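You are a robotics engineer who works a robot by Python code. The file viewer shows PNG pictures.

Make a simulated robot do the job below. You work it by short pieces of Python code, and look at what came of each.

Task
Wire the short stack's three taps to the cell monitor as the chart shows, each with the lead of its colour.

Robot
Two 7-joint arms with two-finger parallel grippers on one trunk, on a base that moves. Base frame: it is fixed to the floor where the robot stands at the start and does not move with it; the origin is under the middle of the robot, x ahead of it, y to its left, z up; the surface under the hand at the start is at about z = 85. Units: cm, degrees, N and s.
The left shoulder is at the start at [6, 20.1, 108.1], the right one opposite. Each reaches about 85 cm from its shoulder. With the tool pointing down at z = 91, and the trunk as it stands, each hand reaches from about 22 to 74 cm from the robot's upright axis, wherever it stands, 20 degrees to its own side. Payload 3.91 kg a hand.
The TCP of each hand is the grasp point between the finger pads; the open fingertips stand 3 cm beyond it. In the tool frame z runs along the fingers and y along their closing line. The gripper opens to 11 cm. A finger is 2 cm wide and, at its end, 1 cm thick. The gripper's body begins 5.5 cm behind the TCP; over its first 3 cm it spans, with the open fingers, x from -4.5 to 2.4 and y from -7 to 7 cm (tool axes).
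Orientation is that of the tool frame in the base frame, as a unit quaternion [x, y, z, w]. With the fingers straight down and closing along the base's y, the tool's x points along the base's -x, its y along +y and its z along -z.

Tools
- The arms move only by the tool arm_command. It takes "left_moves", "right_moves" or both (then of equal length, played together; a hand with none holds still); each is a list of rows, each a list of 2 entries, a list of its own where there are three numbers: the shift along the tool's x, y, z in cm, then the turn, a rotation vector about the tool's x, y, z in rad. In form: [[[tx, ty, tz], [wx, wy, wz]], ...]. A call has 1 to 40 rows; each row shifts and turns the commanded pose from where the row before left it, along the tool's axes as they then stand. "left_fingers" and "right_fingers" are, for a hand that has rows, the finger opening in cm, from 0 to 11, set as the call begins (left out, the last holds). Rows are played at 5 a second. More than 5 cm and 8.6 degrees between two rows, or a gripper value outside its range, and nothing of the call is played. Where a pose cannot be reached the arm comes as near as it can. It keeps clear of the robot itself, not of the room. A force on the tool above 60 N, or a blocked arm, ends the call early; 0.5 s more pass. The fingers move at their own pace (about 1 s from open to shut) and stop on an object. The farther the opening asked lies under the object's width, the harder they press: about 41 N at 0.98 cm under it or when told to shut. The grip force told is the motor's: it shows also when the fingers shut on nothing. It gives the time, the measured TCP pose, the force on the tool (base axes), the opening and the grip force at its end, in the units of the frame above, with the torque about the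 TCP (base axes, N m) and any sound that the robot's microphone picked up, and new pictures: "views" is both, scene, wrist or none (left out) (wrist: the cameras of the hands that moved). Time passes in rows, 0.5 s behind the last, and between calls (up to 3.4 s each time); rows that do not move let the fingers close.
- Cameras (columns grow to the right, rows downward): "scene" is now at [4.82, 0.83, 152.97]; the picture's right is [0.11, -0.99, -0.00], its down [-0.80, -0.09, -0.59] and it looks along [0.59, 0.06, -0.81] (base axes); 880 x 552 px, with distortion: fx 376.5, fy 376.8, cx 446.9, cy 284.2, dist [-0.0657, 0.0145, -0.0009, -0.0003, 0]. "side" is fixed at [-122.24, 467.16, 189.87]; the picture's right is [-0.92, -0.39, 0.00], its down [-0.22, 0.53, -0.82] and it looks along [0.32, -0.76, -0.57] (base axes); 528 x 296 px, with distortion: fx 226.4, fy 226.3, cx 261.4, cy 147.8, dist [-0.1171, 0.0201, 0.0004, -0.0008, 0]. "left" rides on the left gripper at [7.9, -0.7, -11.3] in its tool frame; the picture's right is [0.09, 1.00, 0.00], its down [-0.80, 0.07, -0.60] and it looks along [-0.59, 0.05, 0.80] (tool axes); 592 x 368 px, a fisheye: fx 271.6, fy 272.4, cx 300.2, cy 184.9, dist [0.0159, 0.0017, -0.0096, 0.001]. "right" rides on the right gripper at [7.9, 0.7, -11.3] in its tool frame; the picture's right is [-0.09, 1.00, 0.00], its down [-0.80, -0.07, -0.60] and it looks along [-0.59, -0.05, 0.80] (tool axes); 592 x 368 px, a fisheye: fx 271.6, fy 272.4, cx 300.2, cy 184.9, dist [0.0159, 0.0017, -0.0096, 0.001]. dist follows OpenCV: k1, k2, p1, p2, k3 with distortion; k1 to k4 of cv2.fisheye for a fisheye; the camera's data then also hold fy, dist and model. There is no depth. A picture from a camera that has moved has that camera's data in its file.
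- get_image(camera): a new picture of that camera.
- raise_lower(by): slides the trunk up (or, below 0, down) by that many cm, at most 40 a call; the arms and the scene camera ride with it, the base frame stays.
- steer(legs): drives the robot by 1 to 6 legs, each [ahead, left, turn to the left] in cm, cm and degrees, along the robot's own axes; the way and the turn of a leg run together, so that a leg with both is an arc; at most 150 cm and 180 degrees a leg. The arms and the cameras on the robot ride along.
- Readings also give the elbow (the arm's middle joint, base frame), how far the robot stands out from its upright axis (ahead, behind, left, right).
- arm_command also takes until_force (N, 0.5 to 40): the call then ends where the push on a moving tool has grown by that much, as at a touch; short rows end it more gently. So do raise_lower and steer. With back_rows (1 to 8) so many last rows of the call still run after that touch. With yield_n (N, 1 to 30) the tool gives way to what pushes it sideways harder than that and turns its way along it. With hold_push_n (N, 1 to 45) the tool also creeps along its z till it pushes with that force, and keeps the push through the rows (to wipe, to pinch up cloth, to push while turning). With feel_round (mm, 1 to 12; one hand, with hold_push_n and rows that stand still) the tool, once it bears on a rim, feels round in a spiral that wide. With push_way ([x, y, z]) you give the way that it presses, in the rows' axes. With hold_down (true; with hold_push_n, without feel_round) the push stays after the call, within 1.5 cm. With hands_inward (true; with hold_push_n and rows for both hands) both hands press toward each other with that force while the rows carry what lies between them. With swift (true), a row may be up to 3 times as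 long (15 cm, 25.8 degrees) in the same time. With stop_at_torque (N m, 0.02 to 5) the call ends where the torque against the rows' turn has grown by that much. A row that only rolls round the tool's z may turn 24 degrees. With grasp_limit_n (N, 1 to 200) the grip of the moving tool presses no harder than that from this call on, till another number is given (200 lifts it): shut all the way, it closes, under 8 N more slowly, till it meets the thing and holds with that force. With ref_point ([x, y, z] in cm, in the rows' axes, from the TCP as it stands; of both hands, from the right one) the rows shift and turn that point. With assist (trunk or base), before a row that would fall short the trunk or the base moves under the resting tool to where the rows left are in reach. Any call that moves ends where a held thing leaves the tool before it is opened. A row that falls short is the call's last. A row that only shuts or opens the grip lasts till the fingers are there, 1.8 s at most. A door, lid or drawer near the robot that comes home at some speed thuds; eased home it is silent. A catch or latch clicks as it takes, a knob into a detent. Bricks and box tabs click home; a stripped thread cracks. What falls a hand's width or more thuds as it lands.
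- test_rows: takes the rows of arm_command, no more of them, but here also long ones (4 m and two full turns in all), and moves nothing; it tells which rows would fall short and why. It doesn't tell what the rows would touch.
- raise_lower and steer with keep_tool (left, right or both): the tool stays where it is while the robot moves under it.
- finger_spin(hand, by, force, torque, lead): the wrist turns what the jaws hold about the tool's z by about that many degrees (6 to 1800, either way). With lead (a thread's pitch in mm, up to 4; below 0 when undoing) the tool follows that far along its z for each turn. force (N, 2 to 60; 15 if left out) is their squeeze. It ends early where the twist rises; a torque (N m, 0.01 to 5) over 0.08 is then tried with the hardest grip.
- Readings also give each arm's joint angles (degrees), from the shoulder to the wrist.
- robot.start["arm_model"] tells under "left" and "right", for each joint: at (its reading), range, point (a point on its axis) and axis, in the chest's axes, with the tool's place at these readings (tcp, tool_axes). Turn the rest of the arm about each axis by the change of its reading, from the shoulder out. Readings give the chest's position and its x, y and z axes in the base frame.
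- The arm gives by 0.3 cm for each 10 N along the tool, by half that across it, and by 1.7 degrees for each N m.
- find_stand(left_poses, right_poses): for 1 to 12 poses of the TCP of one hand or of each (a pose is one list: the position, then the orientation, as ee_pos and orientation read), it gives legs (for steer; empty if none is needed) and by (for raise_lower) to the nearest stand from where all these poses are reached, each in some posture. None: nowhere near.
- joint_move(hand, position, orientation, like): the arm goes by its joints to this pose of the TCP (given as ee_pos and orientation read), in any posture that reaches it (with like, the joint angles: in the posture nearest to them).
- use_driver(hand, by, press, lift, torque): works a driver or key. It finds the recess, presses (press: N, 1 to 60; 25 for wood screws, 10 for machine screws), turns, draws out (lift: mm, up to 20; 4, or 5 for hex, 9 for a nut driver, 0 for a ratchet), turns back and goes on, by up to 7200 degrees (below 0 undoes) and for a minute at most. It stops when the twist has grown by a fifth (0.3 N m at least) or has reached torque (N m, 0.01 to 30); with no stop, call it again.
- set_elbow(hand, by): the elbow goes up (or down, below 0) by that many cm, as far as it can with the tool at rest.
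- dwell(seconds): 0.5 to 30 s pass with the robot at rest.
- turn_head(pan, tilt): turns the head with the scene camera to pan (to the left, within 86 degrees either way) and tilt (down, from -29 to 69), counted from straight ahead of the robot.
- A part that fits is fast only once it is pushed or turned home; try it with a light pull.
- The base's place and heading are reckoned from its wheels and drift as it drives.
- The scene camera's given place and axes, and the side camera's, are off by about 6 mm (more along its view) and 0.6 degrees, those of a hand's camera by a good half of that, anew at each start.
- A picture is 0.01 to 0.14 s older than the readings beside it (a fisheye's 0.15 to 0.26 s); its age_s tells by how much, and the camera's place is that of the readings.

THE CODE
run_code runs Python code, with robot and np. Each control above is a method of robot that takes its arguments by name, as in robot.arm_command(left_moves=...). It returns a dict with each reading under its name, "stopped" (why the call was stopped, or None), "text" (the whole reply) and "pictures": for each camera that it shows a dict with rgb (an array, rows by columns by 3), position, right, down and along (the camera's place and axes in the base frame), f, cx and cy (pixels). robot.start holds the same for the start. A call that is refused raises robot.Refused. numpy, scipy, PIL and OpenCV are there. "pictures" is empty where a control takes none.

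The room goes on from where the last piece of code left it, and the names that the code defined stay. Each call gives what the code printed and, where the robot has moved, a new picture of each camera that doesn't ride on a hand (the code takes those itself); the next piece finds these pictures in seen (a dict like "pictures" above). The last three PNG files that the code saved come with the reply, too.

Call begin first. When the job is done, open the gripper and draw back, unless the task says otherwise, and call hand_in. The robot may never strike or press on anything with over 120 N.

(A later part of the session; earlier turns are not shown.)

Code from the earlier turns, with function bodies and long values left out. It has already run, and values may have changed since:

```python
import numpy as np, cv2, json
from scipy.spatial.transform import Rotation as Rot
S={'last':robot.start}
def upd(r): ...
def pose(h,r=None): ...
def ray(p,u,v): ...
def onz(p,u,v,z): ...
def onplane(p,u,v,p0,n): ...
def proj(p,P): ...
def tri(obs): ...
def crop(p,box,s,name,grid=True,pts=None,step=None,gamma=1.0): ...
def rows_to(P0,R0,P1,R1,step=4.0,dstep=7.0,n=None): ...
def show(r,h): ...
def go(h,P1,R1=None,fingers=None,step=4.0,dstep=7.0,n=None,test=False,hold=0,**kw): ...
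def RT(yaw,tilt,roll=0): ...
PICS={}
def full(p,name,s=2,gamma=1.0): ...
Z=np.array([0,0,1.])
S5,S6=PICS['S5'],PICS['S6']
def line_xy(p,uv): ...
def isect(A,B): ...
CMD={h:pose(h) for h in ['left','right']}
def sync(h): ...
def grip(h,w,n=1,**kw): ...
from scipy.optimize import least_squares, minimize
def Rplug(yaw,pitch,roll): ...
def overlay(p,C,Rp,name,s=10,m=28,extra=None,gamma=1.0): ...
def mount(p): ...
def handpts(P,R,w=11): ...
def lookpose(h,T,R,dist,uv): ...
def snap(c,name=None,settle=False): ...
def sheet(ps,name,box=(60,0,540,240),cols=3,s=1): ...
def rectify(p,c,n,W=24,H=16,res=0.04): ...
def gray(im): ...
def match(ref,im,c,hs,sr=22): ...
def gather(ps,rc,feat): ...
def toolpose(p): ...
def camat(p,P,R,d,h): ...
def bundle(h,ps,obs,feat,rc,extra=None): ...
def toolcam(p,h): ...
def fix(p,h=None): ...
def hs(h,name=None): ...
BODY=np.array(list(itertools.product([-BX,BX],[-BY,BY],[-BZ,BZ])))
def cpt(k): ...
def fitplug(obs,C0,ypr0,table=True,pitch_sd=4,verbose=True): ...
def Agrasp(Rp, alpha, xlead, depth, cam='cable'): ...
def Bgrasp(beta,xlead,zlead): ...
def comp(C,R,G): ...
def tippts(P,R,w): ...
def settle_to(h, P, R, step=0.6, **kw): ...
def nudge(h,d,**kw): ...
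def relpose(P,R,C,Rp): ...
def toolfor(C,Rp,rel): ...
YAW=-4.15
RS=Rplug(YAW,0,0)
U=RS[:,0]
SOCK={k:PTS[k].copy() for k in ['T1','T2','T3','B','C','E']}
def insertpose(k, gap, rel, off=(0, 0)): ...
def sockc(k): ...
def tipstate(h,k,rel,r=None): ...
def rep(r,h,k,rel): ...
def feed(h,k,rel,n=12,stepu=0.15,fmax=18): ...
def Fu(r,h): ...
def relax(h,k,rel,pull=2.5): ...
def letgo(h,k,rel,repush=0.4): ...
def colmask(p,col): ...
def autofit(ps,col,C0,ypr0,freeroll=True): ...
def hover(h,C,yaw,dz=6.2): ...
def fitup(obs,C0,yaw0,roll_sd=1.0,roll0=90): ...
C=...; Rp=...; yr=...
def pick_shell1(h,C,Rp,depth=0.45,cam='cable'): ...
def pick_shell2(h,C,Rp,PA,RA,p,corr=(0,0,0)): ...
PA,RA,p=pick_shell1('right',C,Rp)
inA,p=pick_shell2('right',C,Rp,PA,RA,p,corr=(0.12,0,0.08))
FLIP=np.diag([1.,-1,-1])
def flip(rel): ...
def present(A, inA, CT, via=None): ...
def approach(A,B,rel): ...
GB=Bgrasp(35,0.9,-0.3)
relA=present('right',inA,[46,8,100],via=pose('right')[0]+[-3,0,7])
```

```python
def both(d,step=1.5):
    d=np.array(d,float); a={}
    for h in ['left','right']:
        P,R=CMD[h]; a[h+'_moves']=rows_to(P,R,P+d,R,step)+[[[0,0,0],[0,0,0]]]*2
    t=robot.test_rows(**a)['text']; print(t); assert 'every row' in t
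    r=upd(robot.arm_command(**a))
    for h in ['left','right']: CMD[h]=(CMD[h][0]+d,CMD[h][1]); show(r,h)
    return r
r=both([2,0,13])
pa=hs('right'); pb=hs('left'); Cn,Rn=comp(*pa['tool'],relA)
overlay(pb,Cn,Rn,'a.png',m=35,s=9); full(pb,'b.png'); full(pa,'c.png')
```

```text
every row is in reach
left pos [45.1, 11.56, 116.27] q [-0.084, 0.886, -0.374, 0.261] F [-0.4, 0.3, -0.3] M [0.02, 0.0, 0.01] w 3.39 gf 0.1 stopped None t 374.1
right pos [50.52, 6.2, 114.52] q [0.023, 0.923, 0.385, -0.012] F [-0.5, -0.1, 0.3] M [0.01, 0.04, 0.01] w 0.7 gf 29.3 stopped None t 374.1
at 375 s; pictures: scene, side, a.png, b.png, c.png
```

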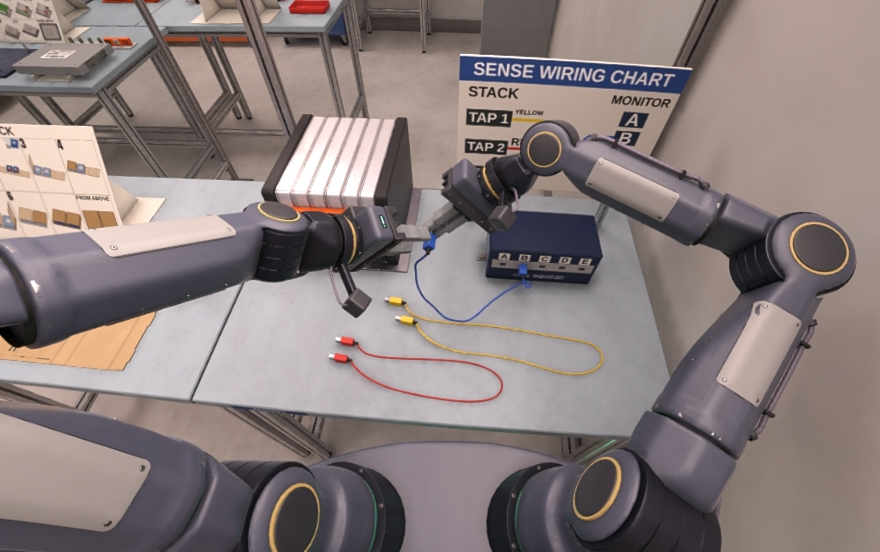

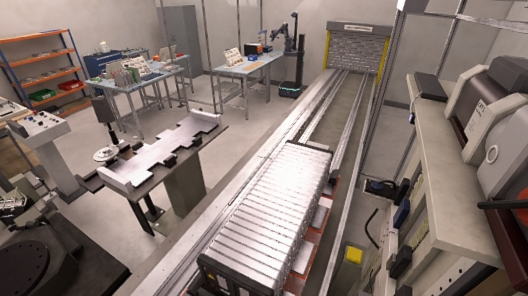

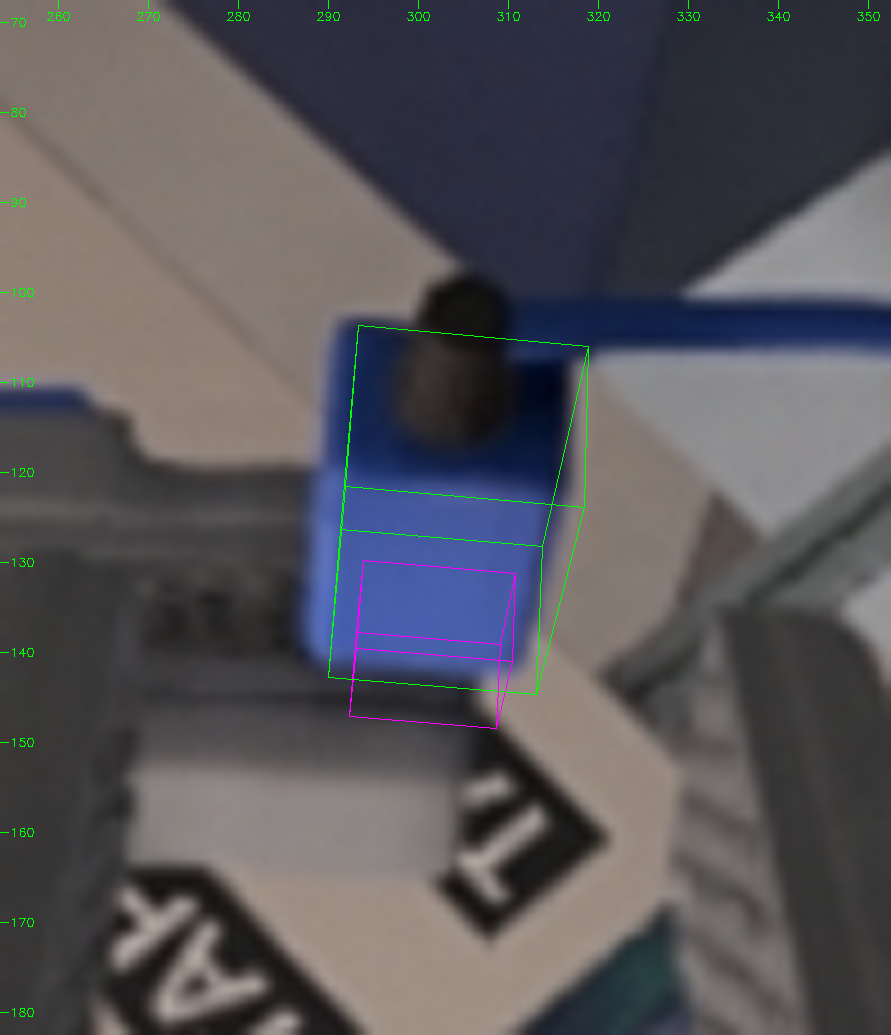

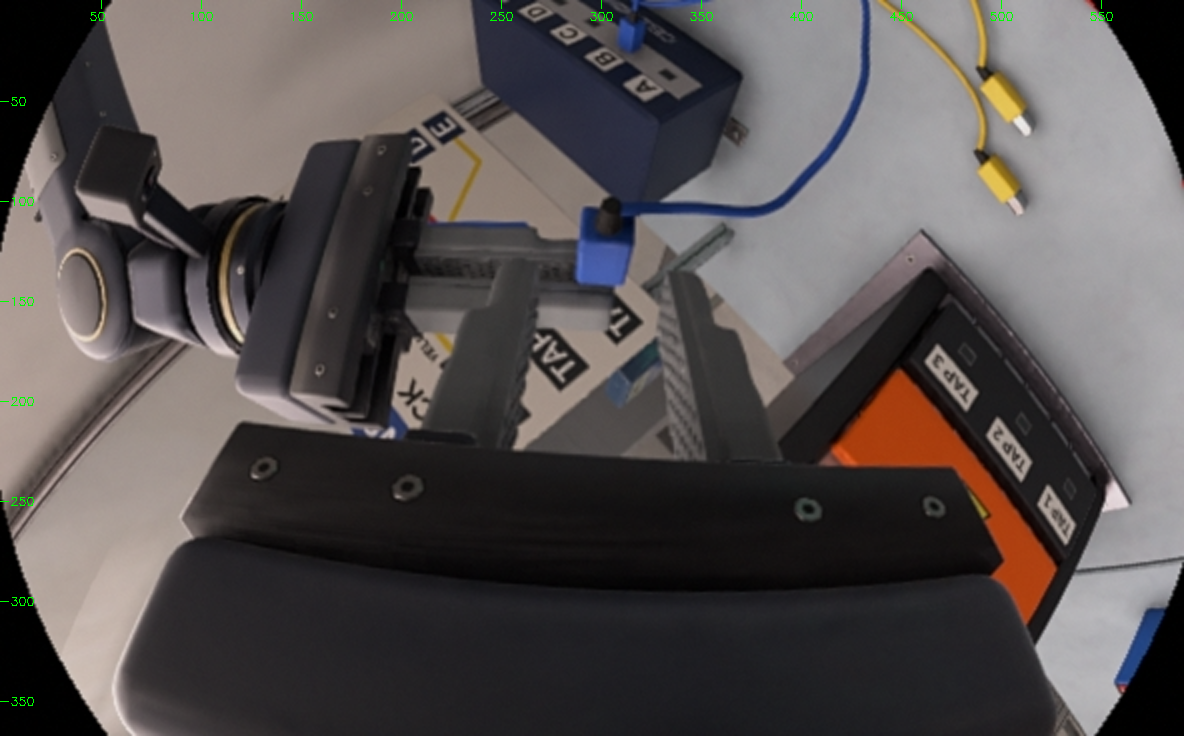

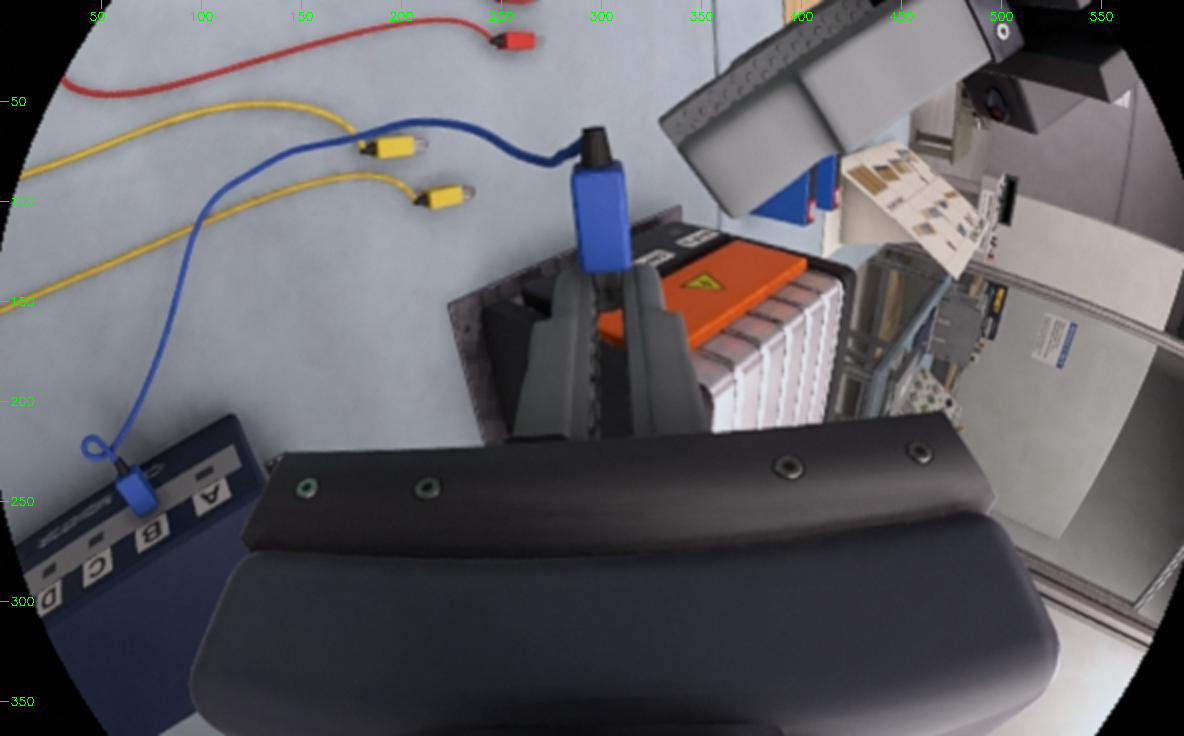

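```python
def take1(A,B,Cn,Rn,corr):
    Cn=Cn+Rn@np.array(corr,float); PB,RB=comp(Cn,Rn,GB)
    r=settle_to(B,PB,RB,step=0.6,until_force=4); show(r,B)
    pa=hs(A); pb=hs(B); e=Rn.T@(pb['tool'][0]-PB); print('err in plug frame',e,np.degrees(Rot.from_matrix(pb['tool'][1]@RB.T).as_rotvec()))
    overlay(pb,Cn,Rn,'a.png',m=40,s=8); crop(pa,(180,0,420,200),4,'b.png')
    return Cn,e
def take2(A,B,Rn,shift,relA):
    r=nudge(B,Rn@np.array(shift,float),step=0.15,hold=1)
    r=grip(B,0,grasp_limit_n=200); r=grip(B,0,n=2); show(r,B); show(r,A)
    pa=hs(A); pb=hs(B)
    rel=relpose(*pb['tool'],*comp(*pa['tool'],relA)); print(rel)
    assert 1.45<r[B+'_grip_width']<1.7
    r=grip(A,2.6,n=3); sy=1 if A=='left' else -1
    r=nudge(A,Rn@[2.0,0.5*sy,0],step=0.7,hold=1); show(r,B); show(r,A)
    rel=(np.array([rel[0][0],0,rel[0][2]]),RT(0,35).T)
    pa=hs(A); pb=hs(B)
    overlay(pb,*comp(*pb['tool'],rel),'a.png',m=30,s=9,gamma=0.7); overlay(pa,*comp(*pb['tool'],rel),'b.png',m=25,s=8,gamma=0.8)
    return rel,pa,pb
Cn,e=take1('right','left',Cn,Rn,(0,-0.17,-0.07))
```

```text
left pos [46.41, 9.4, 114.03] q [-0.082, 0.885, -0.374, 0.266] F [-0.7, 0.0, -0.3] M [0.01, -0.04, -0.01] w 3.39 gf 0.1 stopped None t 377.5
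err in plug frame [-0.06 -0.    0.22] [-0.06 -0.12 -0.1 ]
at 379 s; pictures: scene, side, a.png, b.png
```

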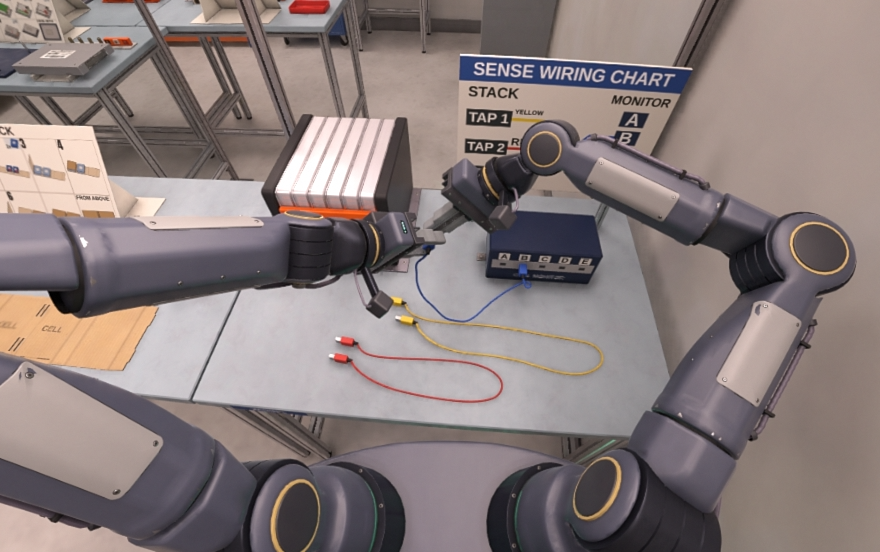

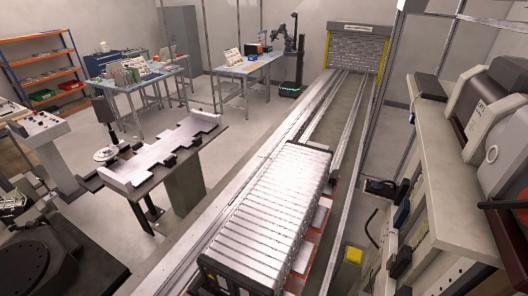

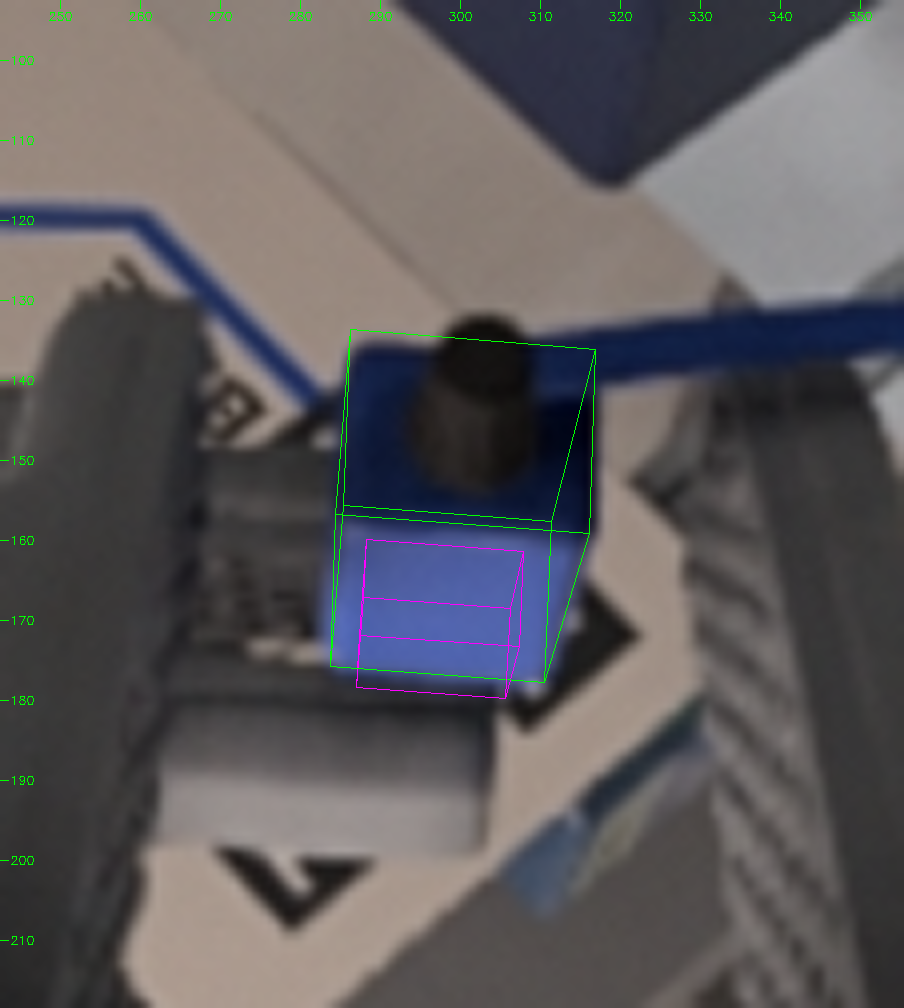

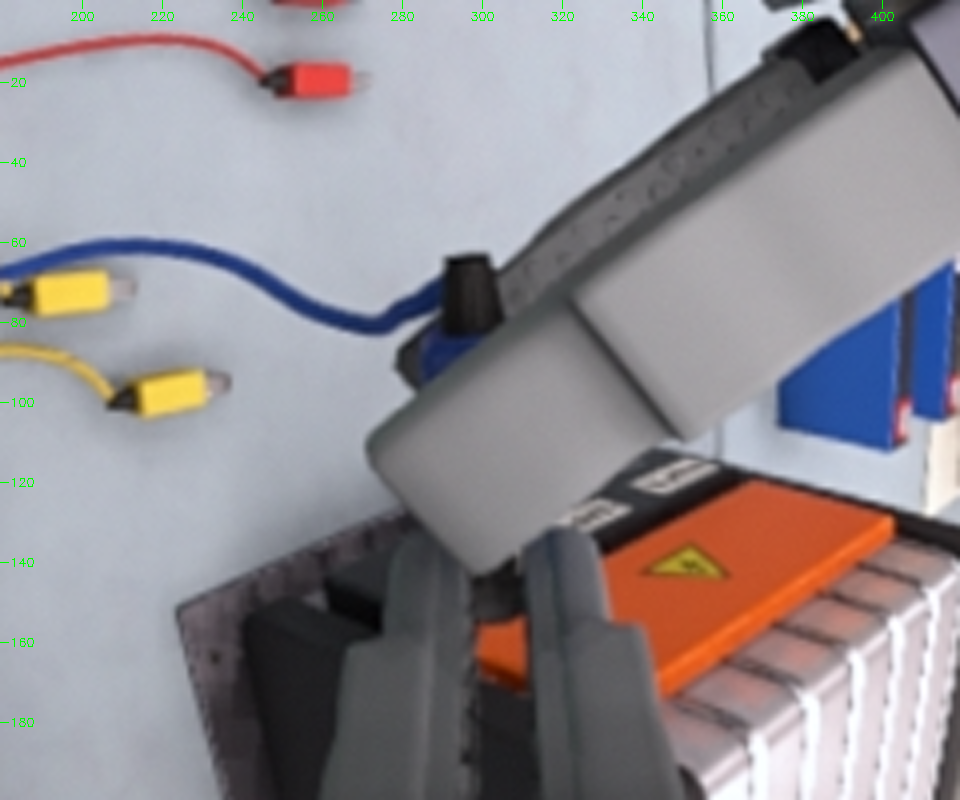

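```python
inB,pa,pb=take2('right','left',Rn,(0,0.02,-0.05),relA)
```

```text
left pos [46.4, 9.35, 113.98] q [-0.087, 0.885, -0.373, 0.266] F [-0.2, 0.4, 0.1] M [0.02, 0.01, 0.01] w 1.6 gf 40.8 stopped None t 380.5
right pos [50.54, 6.15, 114.53] q [0.023, 0.923, 0.384, -0.011] F [1.2, -1.4, 0.3] M [0.01, -0.02, 0.01] w 0.7 gf 29.5 stopped None t 380.5
(array([-0.44,  0.05,  2.31]), array([[-0.82, -0.  , -0.58],
       [-0.  ,  1.  , -0.  ],
       [ 0.58,  0.  , -0.82]]))
left pos [46.43, 9.24, 114.09] q [-0.087, 0.884, -0.374, 0.267] F [-0.3, -0.4, 0.1] M [0.03, -0.02, 0.02] w 1.6 gf 41.0 stopped None t 383.9
right pos [52.39, 5.63, 114.95] q [0.022, 0.924, 0.381, -0.011] F [-0.2, 0.7, -0.1] M [0.03, -0.01, -0.01] w 2.61 gf 0.0 stopped None t 383.9
at 385 s; pictures: scene, side, a.png, b.png
```

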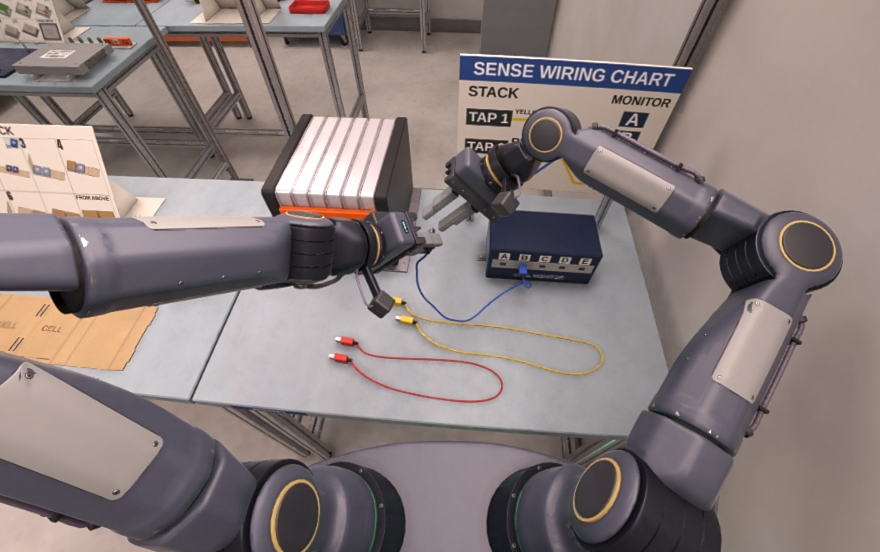

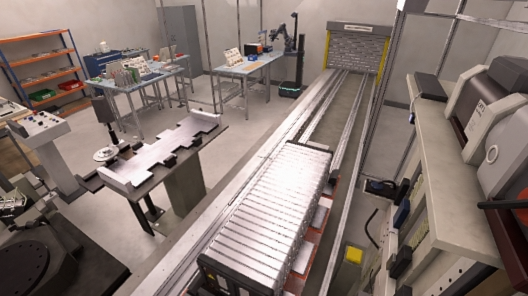

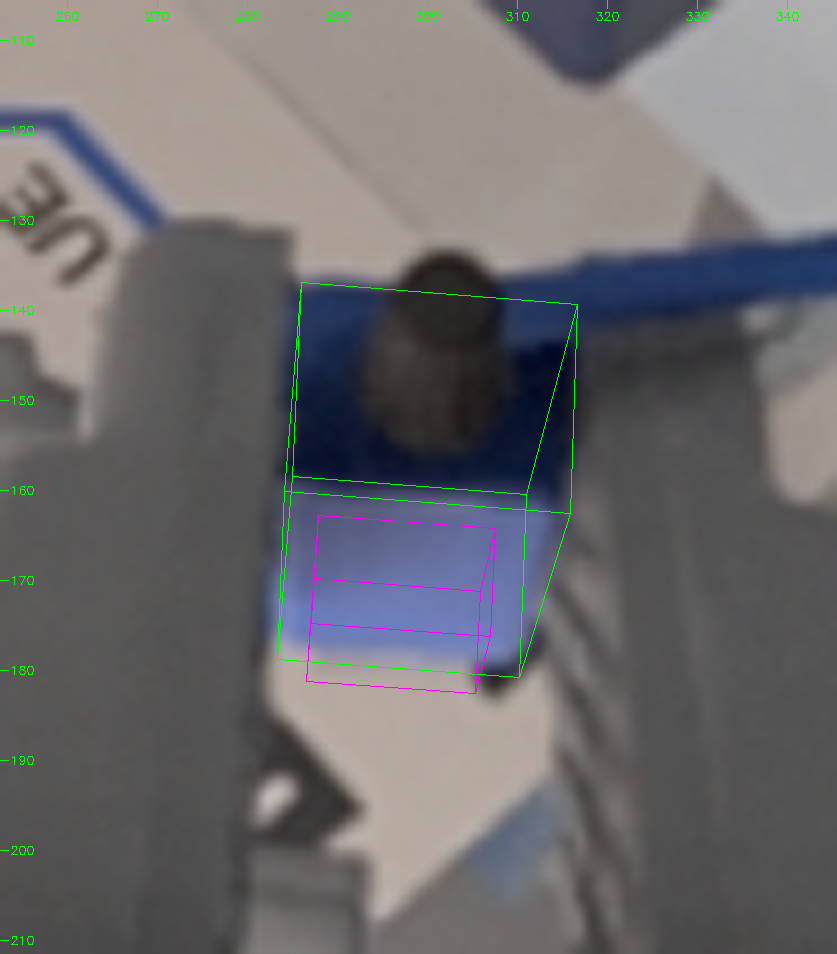

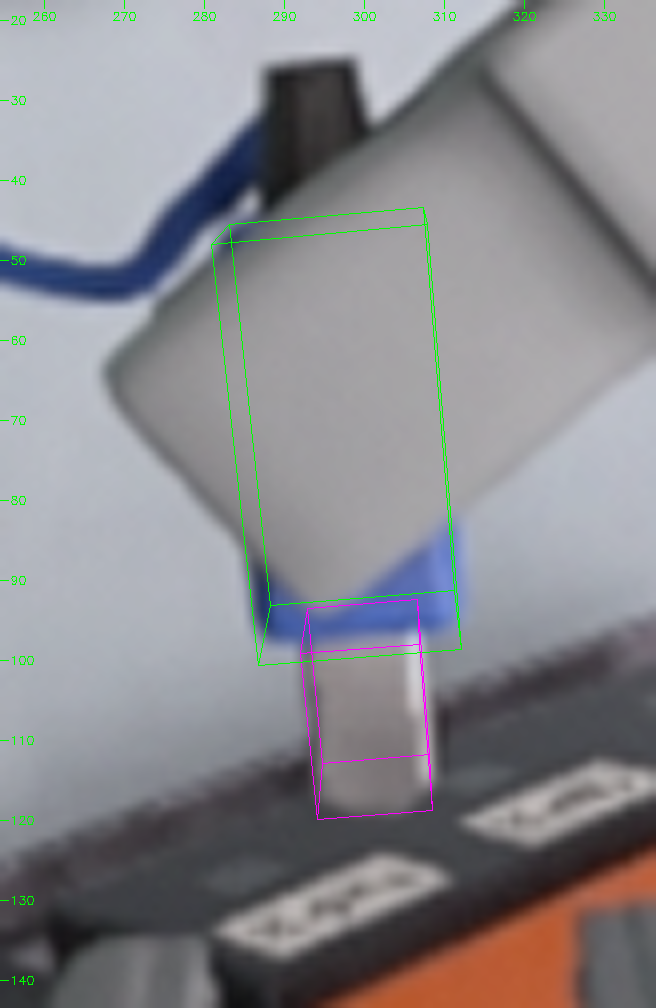

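```python
def adj(rel,d): return (rel[0]+rel[1]@np.array(d,float),rel[1])
def withdraw(A,Rn,park):
    sy=1 if A=='left' else -1
    nudge(A,Rn@[0.5,7*sy,0],step=2)
    r=go(A,park,RT(-4,10),fingers=3); show(r,A)
def preinsert(B,k,rel,hi=(0,5),g0=8):
    P,R=insertpose(k,g0,rel,hi); sync(B)
    t=go(B,P,R,test=True)['text']; print(t); assert 'every row' in t
    r=go(B,P,R,step=1.5,until_force=6); show(r,B); assert not r['stopped']
    P,R=insertpose(k,3.5,rel,(0,0.08)); r=go(B,P,R,step=1.5,hold=1,until_force=6); assert not r['stopped']
    r=settle_to(B,P,R); show(r,B); print(r[B+'_joint angles'],r[B+'_elbow'])
    pb=hs(B); e=RS.T@(pb['tool'][0]-P); print('err',e,np.degrees(Rot.from_matrix(pb['tool'][1]@R.T).as_rotvec()))
    overlay(pb,*comp(*pb['tool'],rel),'a.png',m=40,s=9,extra=proj(pb,sockc(k)),gamma=0.65); full(pb,'b.png')
    return pb,e
inB=adj(inB,(-0.08,0,-0.055))
withdraw('right',Rn,[42,-16,114])
pb,e=preinsert('left','T3',inB,hi=(-2,8))
```

```text
right pos [46.53, -8.59, 116.48] q [0.03, 0.984, 0.171, 0.046] F [-0.2, 0.1, 0.0] M [-0.01, -0.03, 0.01] w 3.0 gf 0.0 stopped stopped in row 6 (right hand): the arm was blocked; the commanded pose is now the measured one t 387.6
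every row is in reach
left pos [50.35, 22.17, 100.85] q [0.037, 0.954, -0.011, 0.298] F [-0.8, 0.9, 0.3] M [-0.01, -0.02, 0.0] w 1.6 gf 41.0 stopped None t 395.7
left pos [54.92, 23.85, 92.95] q [0.032, 0.953, -0.01, 0.301] F [0.3, 0.0, -0.2] M [0.02, 0.03, -0.01] w 1.6 gf 41.0 stopped None t 400.9
[-9.6, 44.3, -13.5, 115.7, 23.5, -16.0, -32.4] [31.92, 29.71, 138.67]
err [ 0.03 -0.    0.03] [-0.   -0.13  0.36]
at 401 s; pictures: scene, side, a.png, b.png
```

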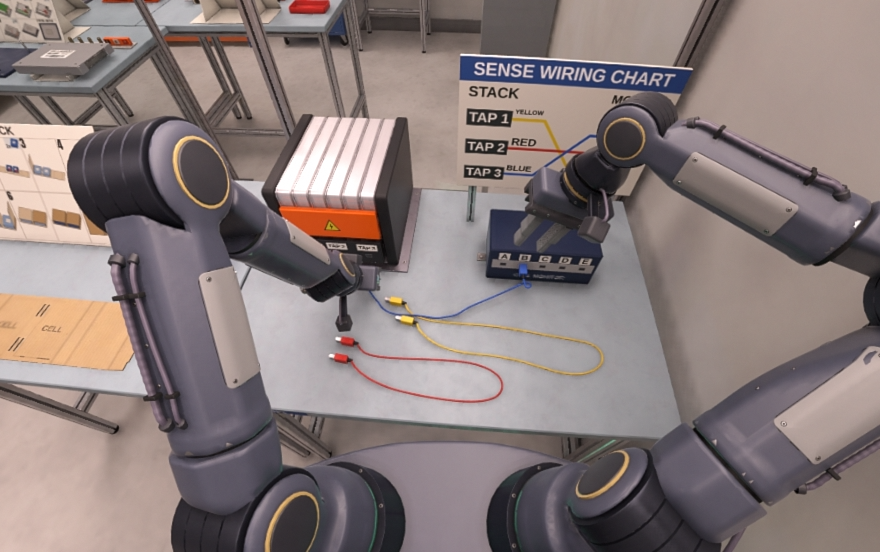

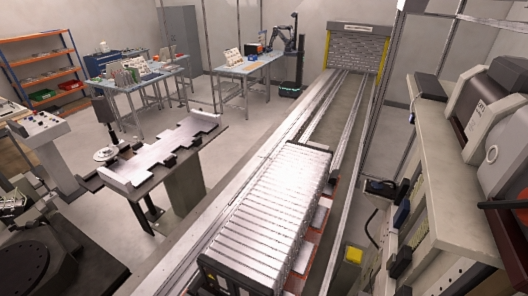

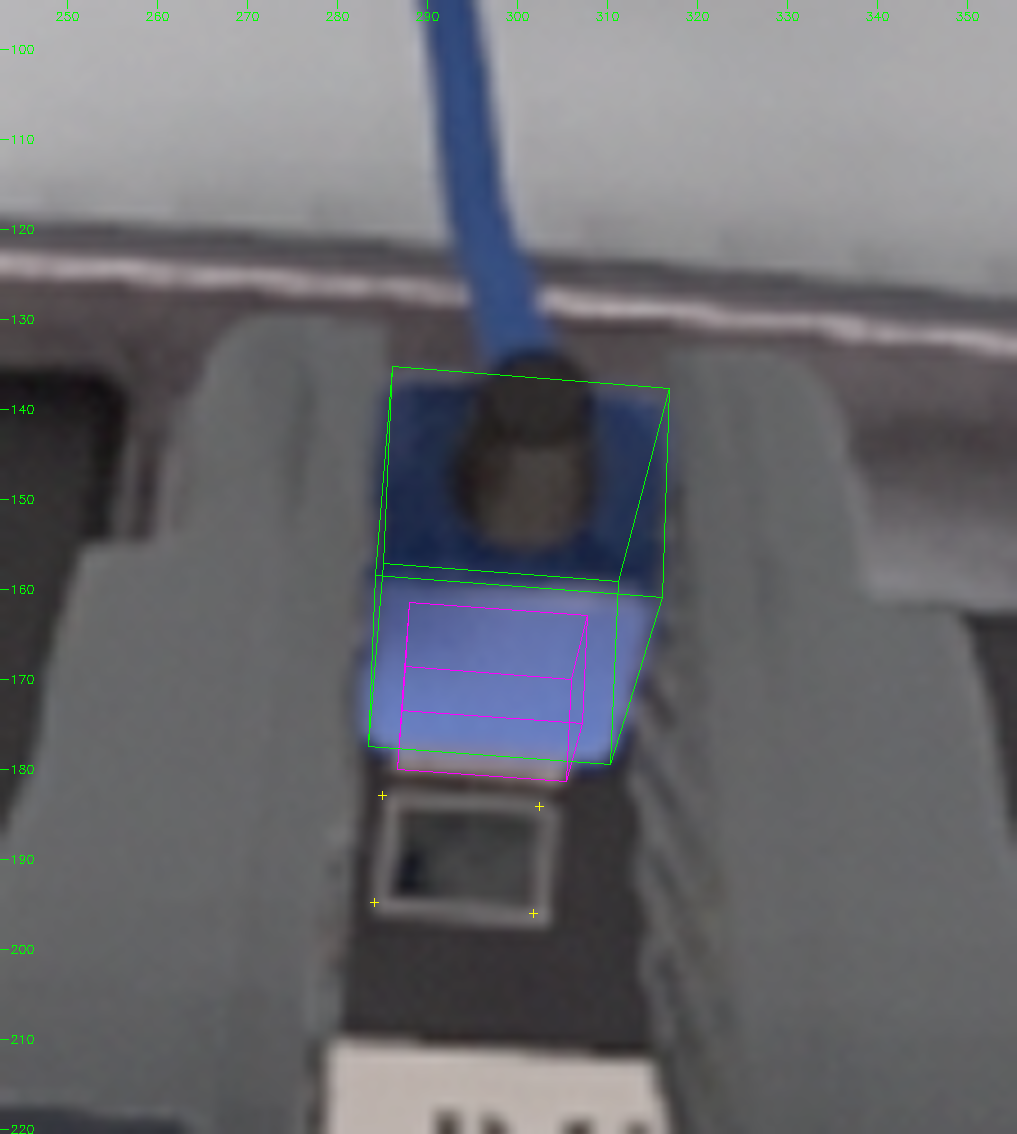

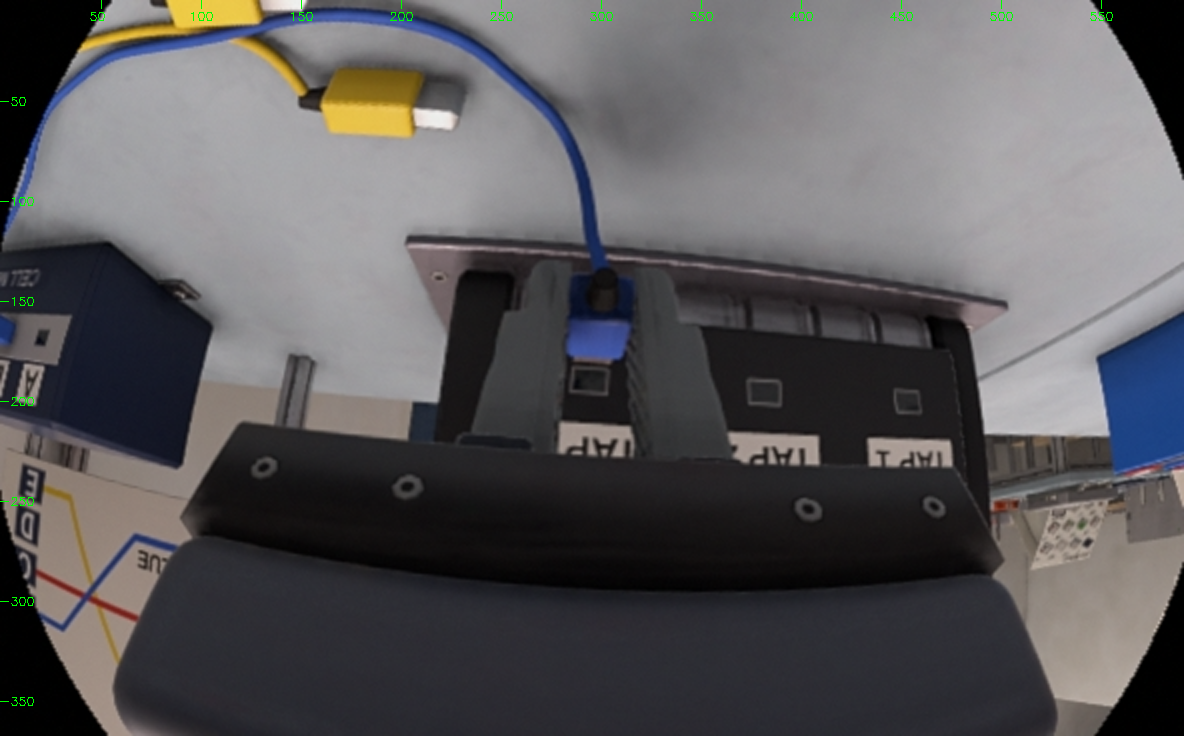

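```python
r=upd(robot.dwell(seconds=0.5)); print(r['text'])
crop(snap('side'),(230,0,330,110),9,'side.png')
print(onz(S5,620,330,0))
p=PICS['L8']; print('wall foot',[onz(p,*uv,0) for uv in [(250,28),(200,29),(150,34)]])
```

```text
clock: 401.9
left_ee_pos: [54.93, 23.89, 92.97]
left_orientation: [0.032, 0.953, -0.01, 0.301]
left_contact_force: [0.0, -0.8, -0.3]
left_mean force: [0.07, 0.03, 0.07]
left_moment: [0.0, -0.01, 0.01]
left_grip_width: 1.6
left_grip_force: 41.5
left_joint angles: [-9.6, 44.3, -13.5, 115.7, 23.5, -15.9, -32.4]
left_elbow: [31.76, 29.95, 138.15]
right_ee_pos: [46.5, -8.58, 116.5]
right_orientation: [0.03, 0.984, 0.171, 0.046]
right_contact_force: [0.4, -0.7, -0.2]
right_mean force: [-0.03, 0.01, 0.0]
right_moment: [-0.01, 0.0, 0.01]
right_grip_width: 3.0
right_grip_force: 0.1
right_joint angles: [47.0, 38.1, 85.3, 101.2, -43.9, 74.5, 50.3]
right_elbow: [23.11, -38.52, 134.33]
the right forearm leant on something, up to 6 N
trunk travel left (down, up): [-58.8, 0.2]
robot x, y, heading: [2.8, 5.15, 0.1]
stands out: [54.9, 28.7, 30.4, 51.5]
chest position: [2.85, 4.99, 114.34]
chest axes: [[1.0, 0.0052, -0.0019], [-0.0052, 1.0, -0.0004], [0.0019, 0.0004, 1.0]]
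head pan, tilt: [0.0, 55.1]
stops so far: 1
[ 44.83 -75.51   0.  ]
wall foot [array([106.07, -49.98,   0.  ]), array([132.29, -51.62,   0.  ]), array([161.79, -53.05,   0.  ])]
at 402 s; pictures: scene, side, side.png
```

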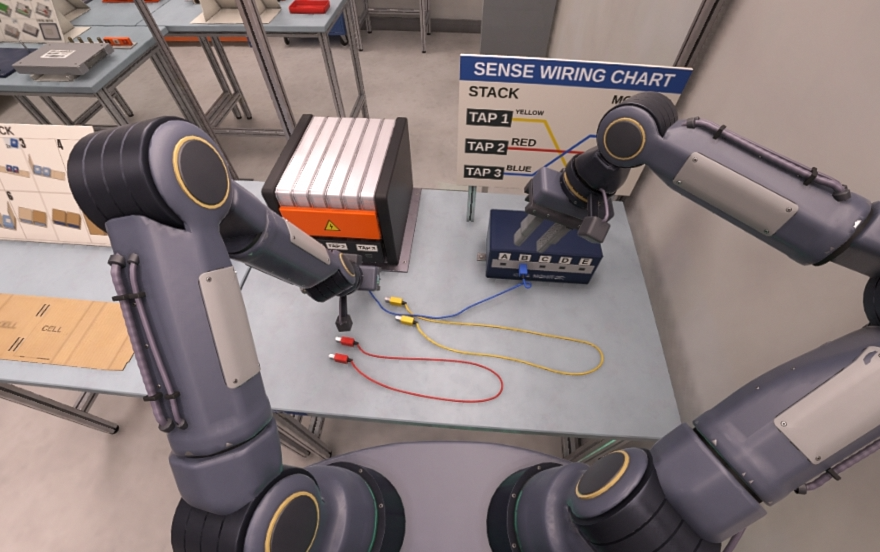

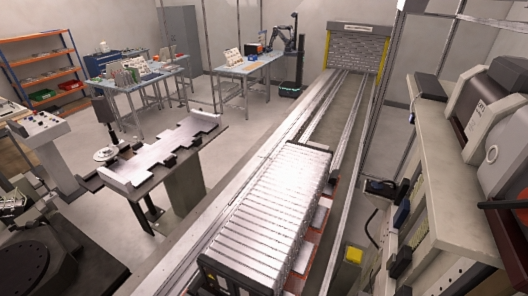

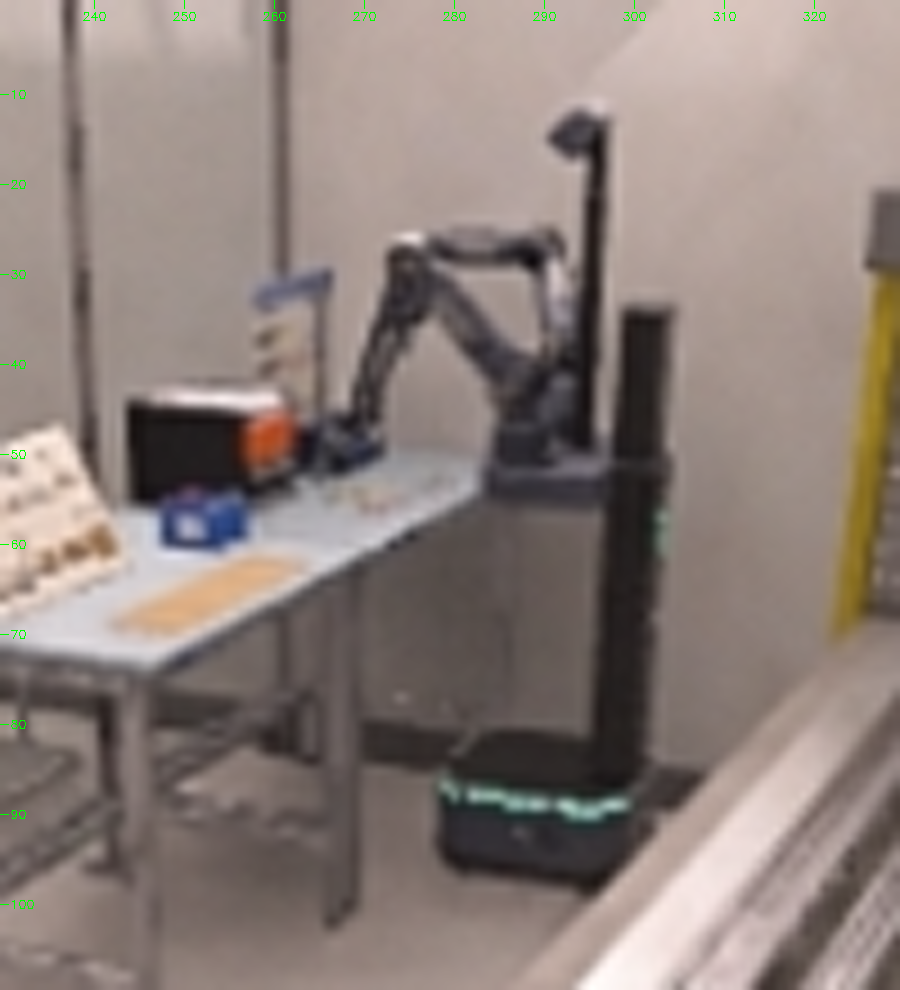

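```python
r=upd(robot.set_elbow(hand='right',by=10)); print(r['right_elbow'],r['right_joint angles'],r['stands out'],r['stopped'],[l for l in r['text'].split('\n') if 'leant' in l]); sync('right')
r=upd(robot.dwell(seconds=0.5)); print([l for l in r['text'].split('\n') if 'leant' in l],r['robot x, y, heading'])
_go=go
def wallgap(r): return (r['robot x, y, heading'][1]-r['stands out'][3])+46.0
def go(h,P1,R1=None,fingers=None,step=4.0,dstep=7.0,n=None,test=False,hold=0,**kw):
    if test or h!='right': 
        r=_go(h,P1,R1,fingers,step,dstep,n,test,hold,**kw)
    else:
        P0,R0=CMD[h]; R1=R0 if R1 is None else R1; P1=np.array(P1,float)
        rv=Rot.from_matrix(R0.T@R1).as_rotvec()
        N=int(max(1,np.ceil(np.linalg.norm(P1-P0)/5),np.ceil(np.degrees(np.linalg.norm(rv))/14)))
        for i in range(1,N+1):
            r=_go(h,P0+(P1-P0)*i/N,R0@Rot.from_rotvec(rv*i/N).as_matrix(),fingers,step,dstep,None,False,hold if i==N else 0,**kw)
            if r['stopped']: break
            if wallgap(r)<7 and (N>1):
                g=wallgap(r); e0=r['right_elbow']; r2=upd(robot.set_elbow(hand='right',by=6)); print('wall gap',round(g,1),'->',round(wallgap(r2),1),e0,r2['right_elbow'])
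                assert wallgap(r2)>3.5,'near the wall'
    if not test:
        for l in r['text'].split('\n'):
            if 'leant' in l or 'blocked' in l: print('!!',l)
    return r
r=go('right',[42,-12,114],RT(-4,10)); print(r['right_elbow'],wallgap(r))
```

```text
[17.4, -29.46, 143.59] [22.6, 16.0, 40.7, 101.1, -14.3, 61.5, 25.5] [54.9, 28.7, 30.3, 42.3] None ['the right forearm leant on something, up to 8 N']
[] [2.8, 5.15, 0.1]
[13.56, -27.69, 145.58] 11.049999999999997
at 406 s; pictures: scene, side
```

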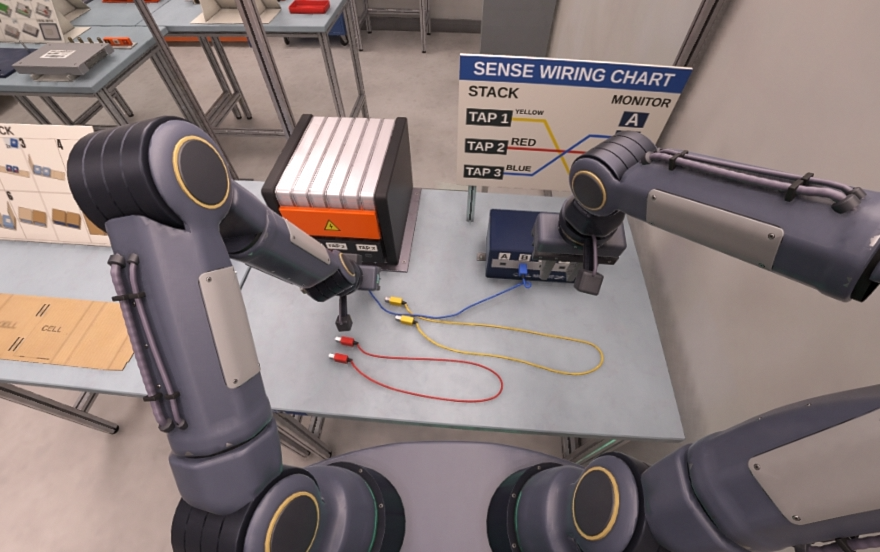

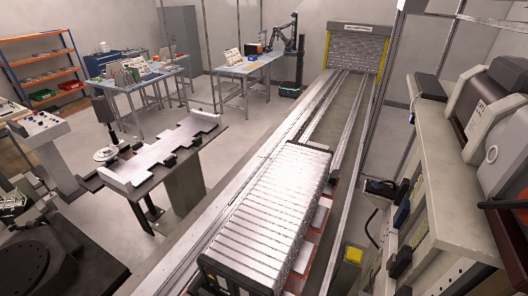

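```python
def locate(pb,k):
    # offset (v,z) of the socket as seen now, against its stored place
    im,back=rectify(pb,SOCK[k],U,W=3.2,H=2.6,res=0.02); g=gray(im)
    T=np.zeros((66,88),np.float32)
    if k[0]=='T':
        cv2.rectangle(T,(8,8),(79,57),1,7)
    else:
        T[:]=1; T[10:56,11:77]=0
    T=cv2.GaussianBlur(T,(0,0),2.0)
    M=cv2.matchTemplate(g,T,cv2.TM_CCOEFF_NORMED); _,mx,_,loc=cv2.minMaxLoc(M)
    X=back(loc[0]+43.5,loc[1]+32.5); d=RS.T@(X-SOCK[k]); print('socket seen at',d,'score',round(mx,2)); return d,mx
print(locate(PICS['I1'],'B'))
def enter(B,k,rel,zoff=0.08):
    pb=hs(B); d,mx=locate(pb,k); assert mx>0.6 and np.abs(d).max()<0.4
    P,R=insertpose(k,0.6,rel,(d[1],d[2]+zoff))
    r=nudge(B,P-pb['tool'][0],step=0.6,hold=2,until_force=4); rep(r,B,k,rel); assert not r['stopped']
    r=nudge(B,0.4*U,step=0.1,hold=2,until_force=8); rep(r,B,k,rel)
    return feed(B,k,rel,n=16)
r=enter('left','T3',inB)
```

```text
socket seen at [-0.   -0.03  0.05] score 0.99
(array([-0.  , -0.03,  0.05]), 0.9865434169769287)
socket seen at [0.   0.09 0.03] score 0.87
tip(u,v,z) [-0.66 -0.12  0.08] F(u,v,z) [ 0.42  0.03 -0.14] M [-0.01, 0.0, -0.01] w 1.6 stop None []
tip(u,v,z) [-0.19  0.12  0.06] F(u,v,z) [-0.09  0.06  0.42] M [0.0, 0.0, 0.01] w 1.6 stop None []
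tip(u,v,z) [0.09 0.03 0.12] F(u,v,z) [-0.    0.14  0.04] M [0.0, 0.02, -0.01] w 1.6 stop None []
tip(u,v,z) [0.18 0.07 0.04] F(u,v,z) [0.09 0.16 0.48] M [0.01, 0.0, -0.02] w 1.6 stop None []
tip(u,v,z) [ 0.14  0.11 -0.09] F(u,v,z) [-0.46 -0.09 -0.07] M [0.03, 0.07, 0.01] w 1.6 stop None []
tip(u,v,z) [ 0.32  0.07 -0.03] F(u,v,z) [-2.59 -0.85  0.08] M [-0.01, 0.17, -0.01] w 1.6 stop None []
tip(u,v,z) [ 0.38  0.02 -0.06] F(u,v,z) [-3.87 -0.61  0.09] M [0.0, 0.2, -0.03] w 1.6 stop None []
tip(u,v,z) [ 0.54  0.04 -0.06] F(u,v,z) [-3.48 -0.26 -0.14] M [-0.02, 0.19, -0.03] w 1.6 stop None []
tip(u,v,z) [ 0.57  0.04 -0.06] F(u,v,z) [-4.61 -0.38 -0.2 ] M [0.01, 0.2, -0.03] w 1.6 stop None []
tip(u,v,z) [ 0.71  0.02 -0.15] F(u,v,z) [-6.61 -0.82  0.02] M [-0.02, 0.22, -0.03] w 1.6 stop None []
tip(u,v,z) [ 0.75  0.03 -0.16] F(u,v,z) [-8.51 -0.42 -0.06] M [0.03, 0.19, 0.01] w 1.6 stop None []
tip(u,v,z) [ 0.87 -0.02 -0.05] F(u,v,z) [-10.2    1.89  -0.2 ] M [0.05, 0.22, 0.06] w 1.6 stop None []
tip(u,v,z) [1.17 0.12 0.05] F(u,v,z) [-8.98  1.22  0.02] M [0.04, 0.19, 0.02] w 1.6 stop None ['heard: snap']
tip(u,v,z) [1.2  0.12 0.05] F(u,v,z) [-8.85  0.19  0.29] M [0.02, 0.22, -0.02] w 1.6 stop None []
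tip(u,v,z) [ 1.3  -0.02  0.06] F(u,v,z) [-10.16  -0.15   0.18] M [0.03, 0.19, -0.01] w 1.6 stop None []
tip(u,v,z) [ 1.3  -0.03  0.05] F(u,v,z) [-12.94  -1.37   0.84] M [-0.02, 0.15, -0.06] w 1.6 stop None []
tip(u,v,z) [ 1.3  -0.03  0.04] F(u,v,z) [-16.14  -1.21   0.1 ] M [0.01, 0.2, -0.01] w 1.6 stop None []
tip(u,v,z) [ 1.3  -0.02  0.04] F(u,v,z) [-18.06  -0.04   0.38] M [0.01, 0.21, -0.03] w 1.6 stop None []
at 429 s; pictures: scene, side
```

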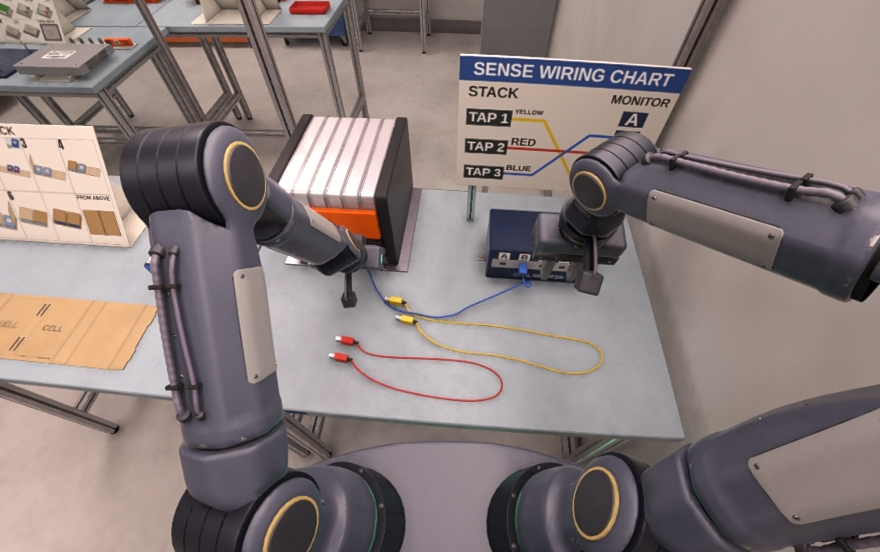

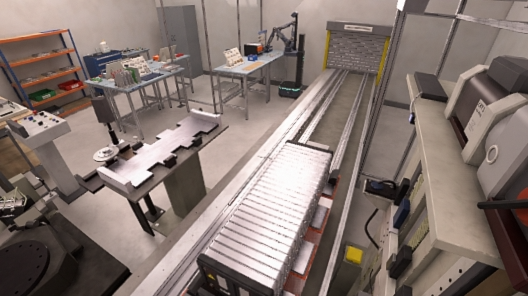

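```python
r=relax('left','T3',inB,pull=2.0)
r=letgo('left','T3',inB,repush=0.35)
r=nudge('left',-4*U+3*Z,step=1.5,hold=1)
pb=hs('left','I5'); full(pb,'a.png')
r=go('left',[44,34,108],RT(-4,10))
p=snap('scene','S9'); crop(p,(290,220,630,420),4,'c.png')
```

```text
tip(u,v,z) [ 1.31 -0.02  0.05] F(u,v,z) [-10.74   0.33  -0.32] M [0.02, 0.23, 0.0] w 1.6 stop None []
tip(u,v,z) [ 1.3  -0.02  0.06] F(u,v,z) [-7.76  0.6   0.  ] M [0.01, 0.16, -0.03] w 1.6 stop None []
tip(u,v,z) [ 1.3  -0.02  0.06] F(u,v,z) [-5.19 -1.19 -0.07] M [0.03, 0.16, -0.04] w 1.6 stop None []
tip(u,v,z) [ 1.31 -0.02  0.07] F(u,v,z) [-0.62 -2.06 -0.21] M [-0.03, 0.15, -0.08] w 1.6 stop None []
tip(u,v,z) [ 1.3  -0.01  0.06] F(u,v,z) [ 2.63 -2.21 -0.1 ] M [-0.05, 0.15, -0.09] w 1.6 stop None []
tip(u,v,z) [ 1.3  -0.03  0.06] F(u,v,z) [-7.03 -0.86 -0.03] M [0.01, 0.24, -0.07] w 1.6 stop None []
tip(u,v,z) [ 1.29 -0.04  0.08] F(u,v,z) [-0.32  0.1  -0.54] M [0.01, -0.02, -0.05] w 2.86 stop None []
left pos [58.41, 23.74, 96.33] q [0.033, 0.953, -0.01, 0.301] F [0.3, -0.3, 0.2] M [0.0, -0.01, 0.02] w 2.86 gf 0.0 stopped None t 438.9
at 442 s; pictures: scene, side, a.png, c.png
```

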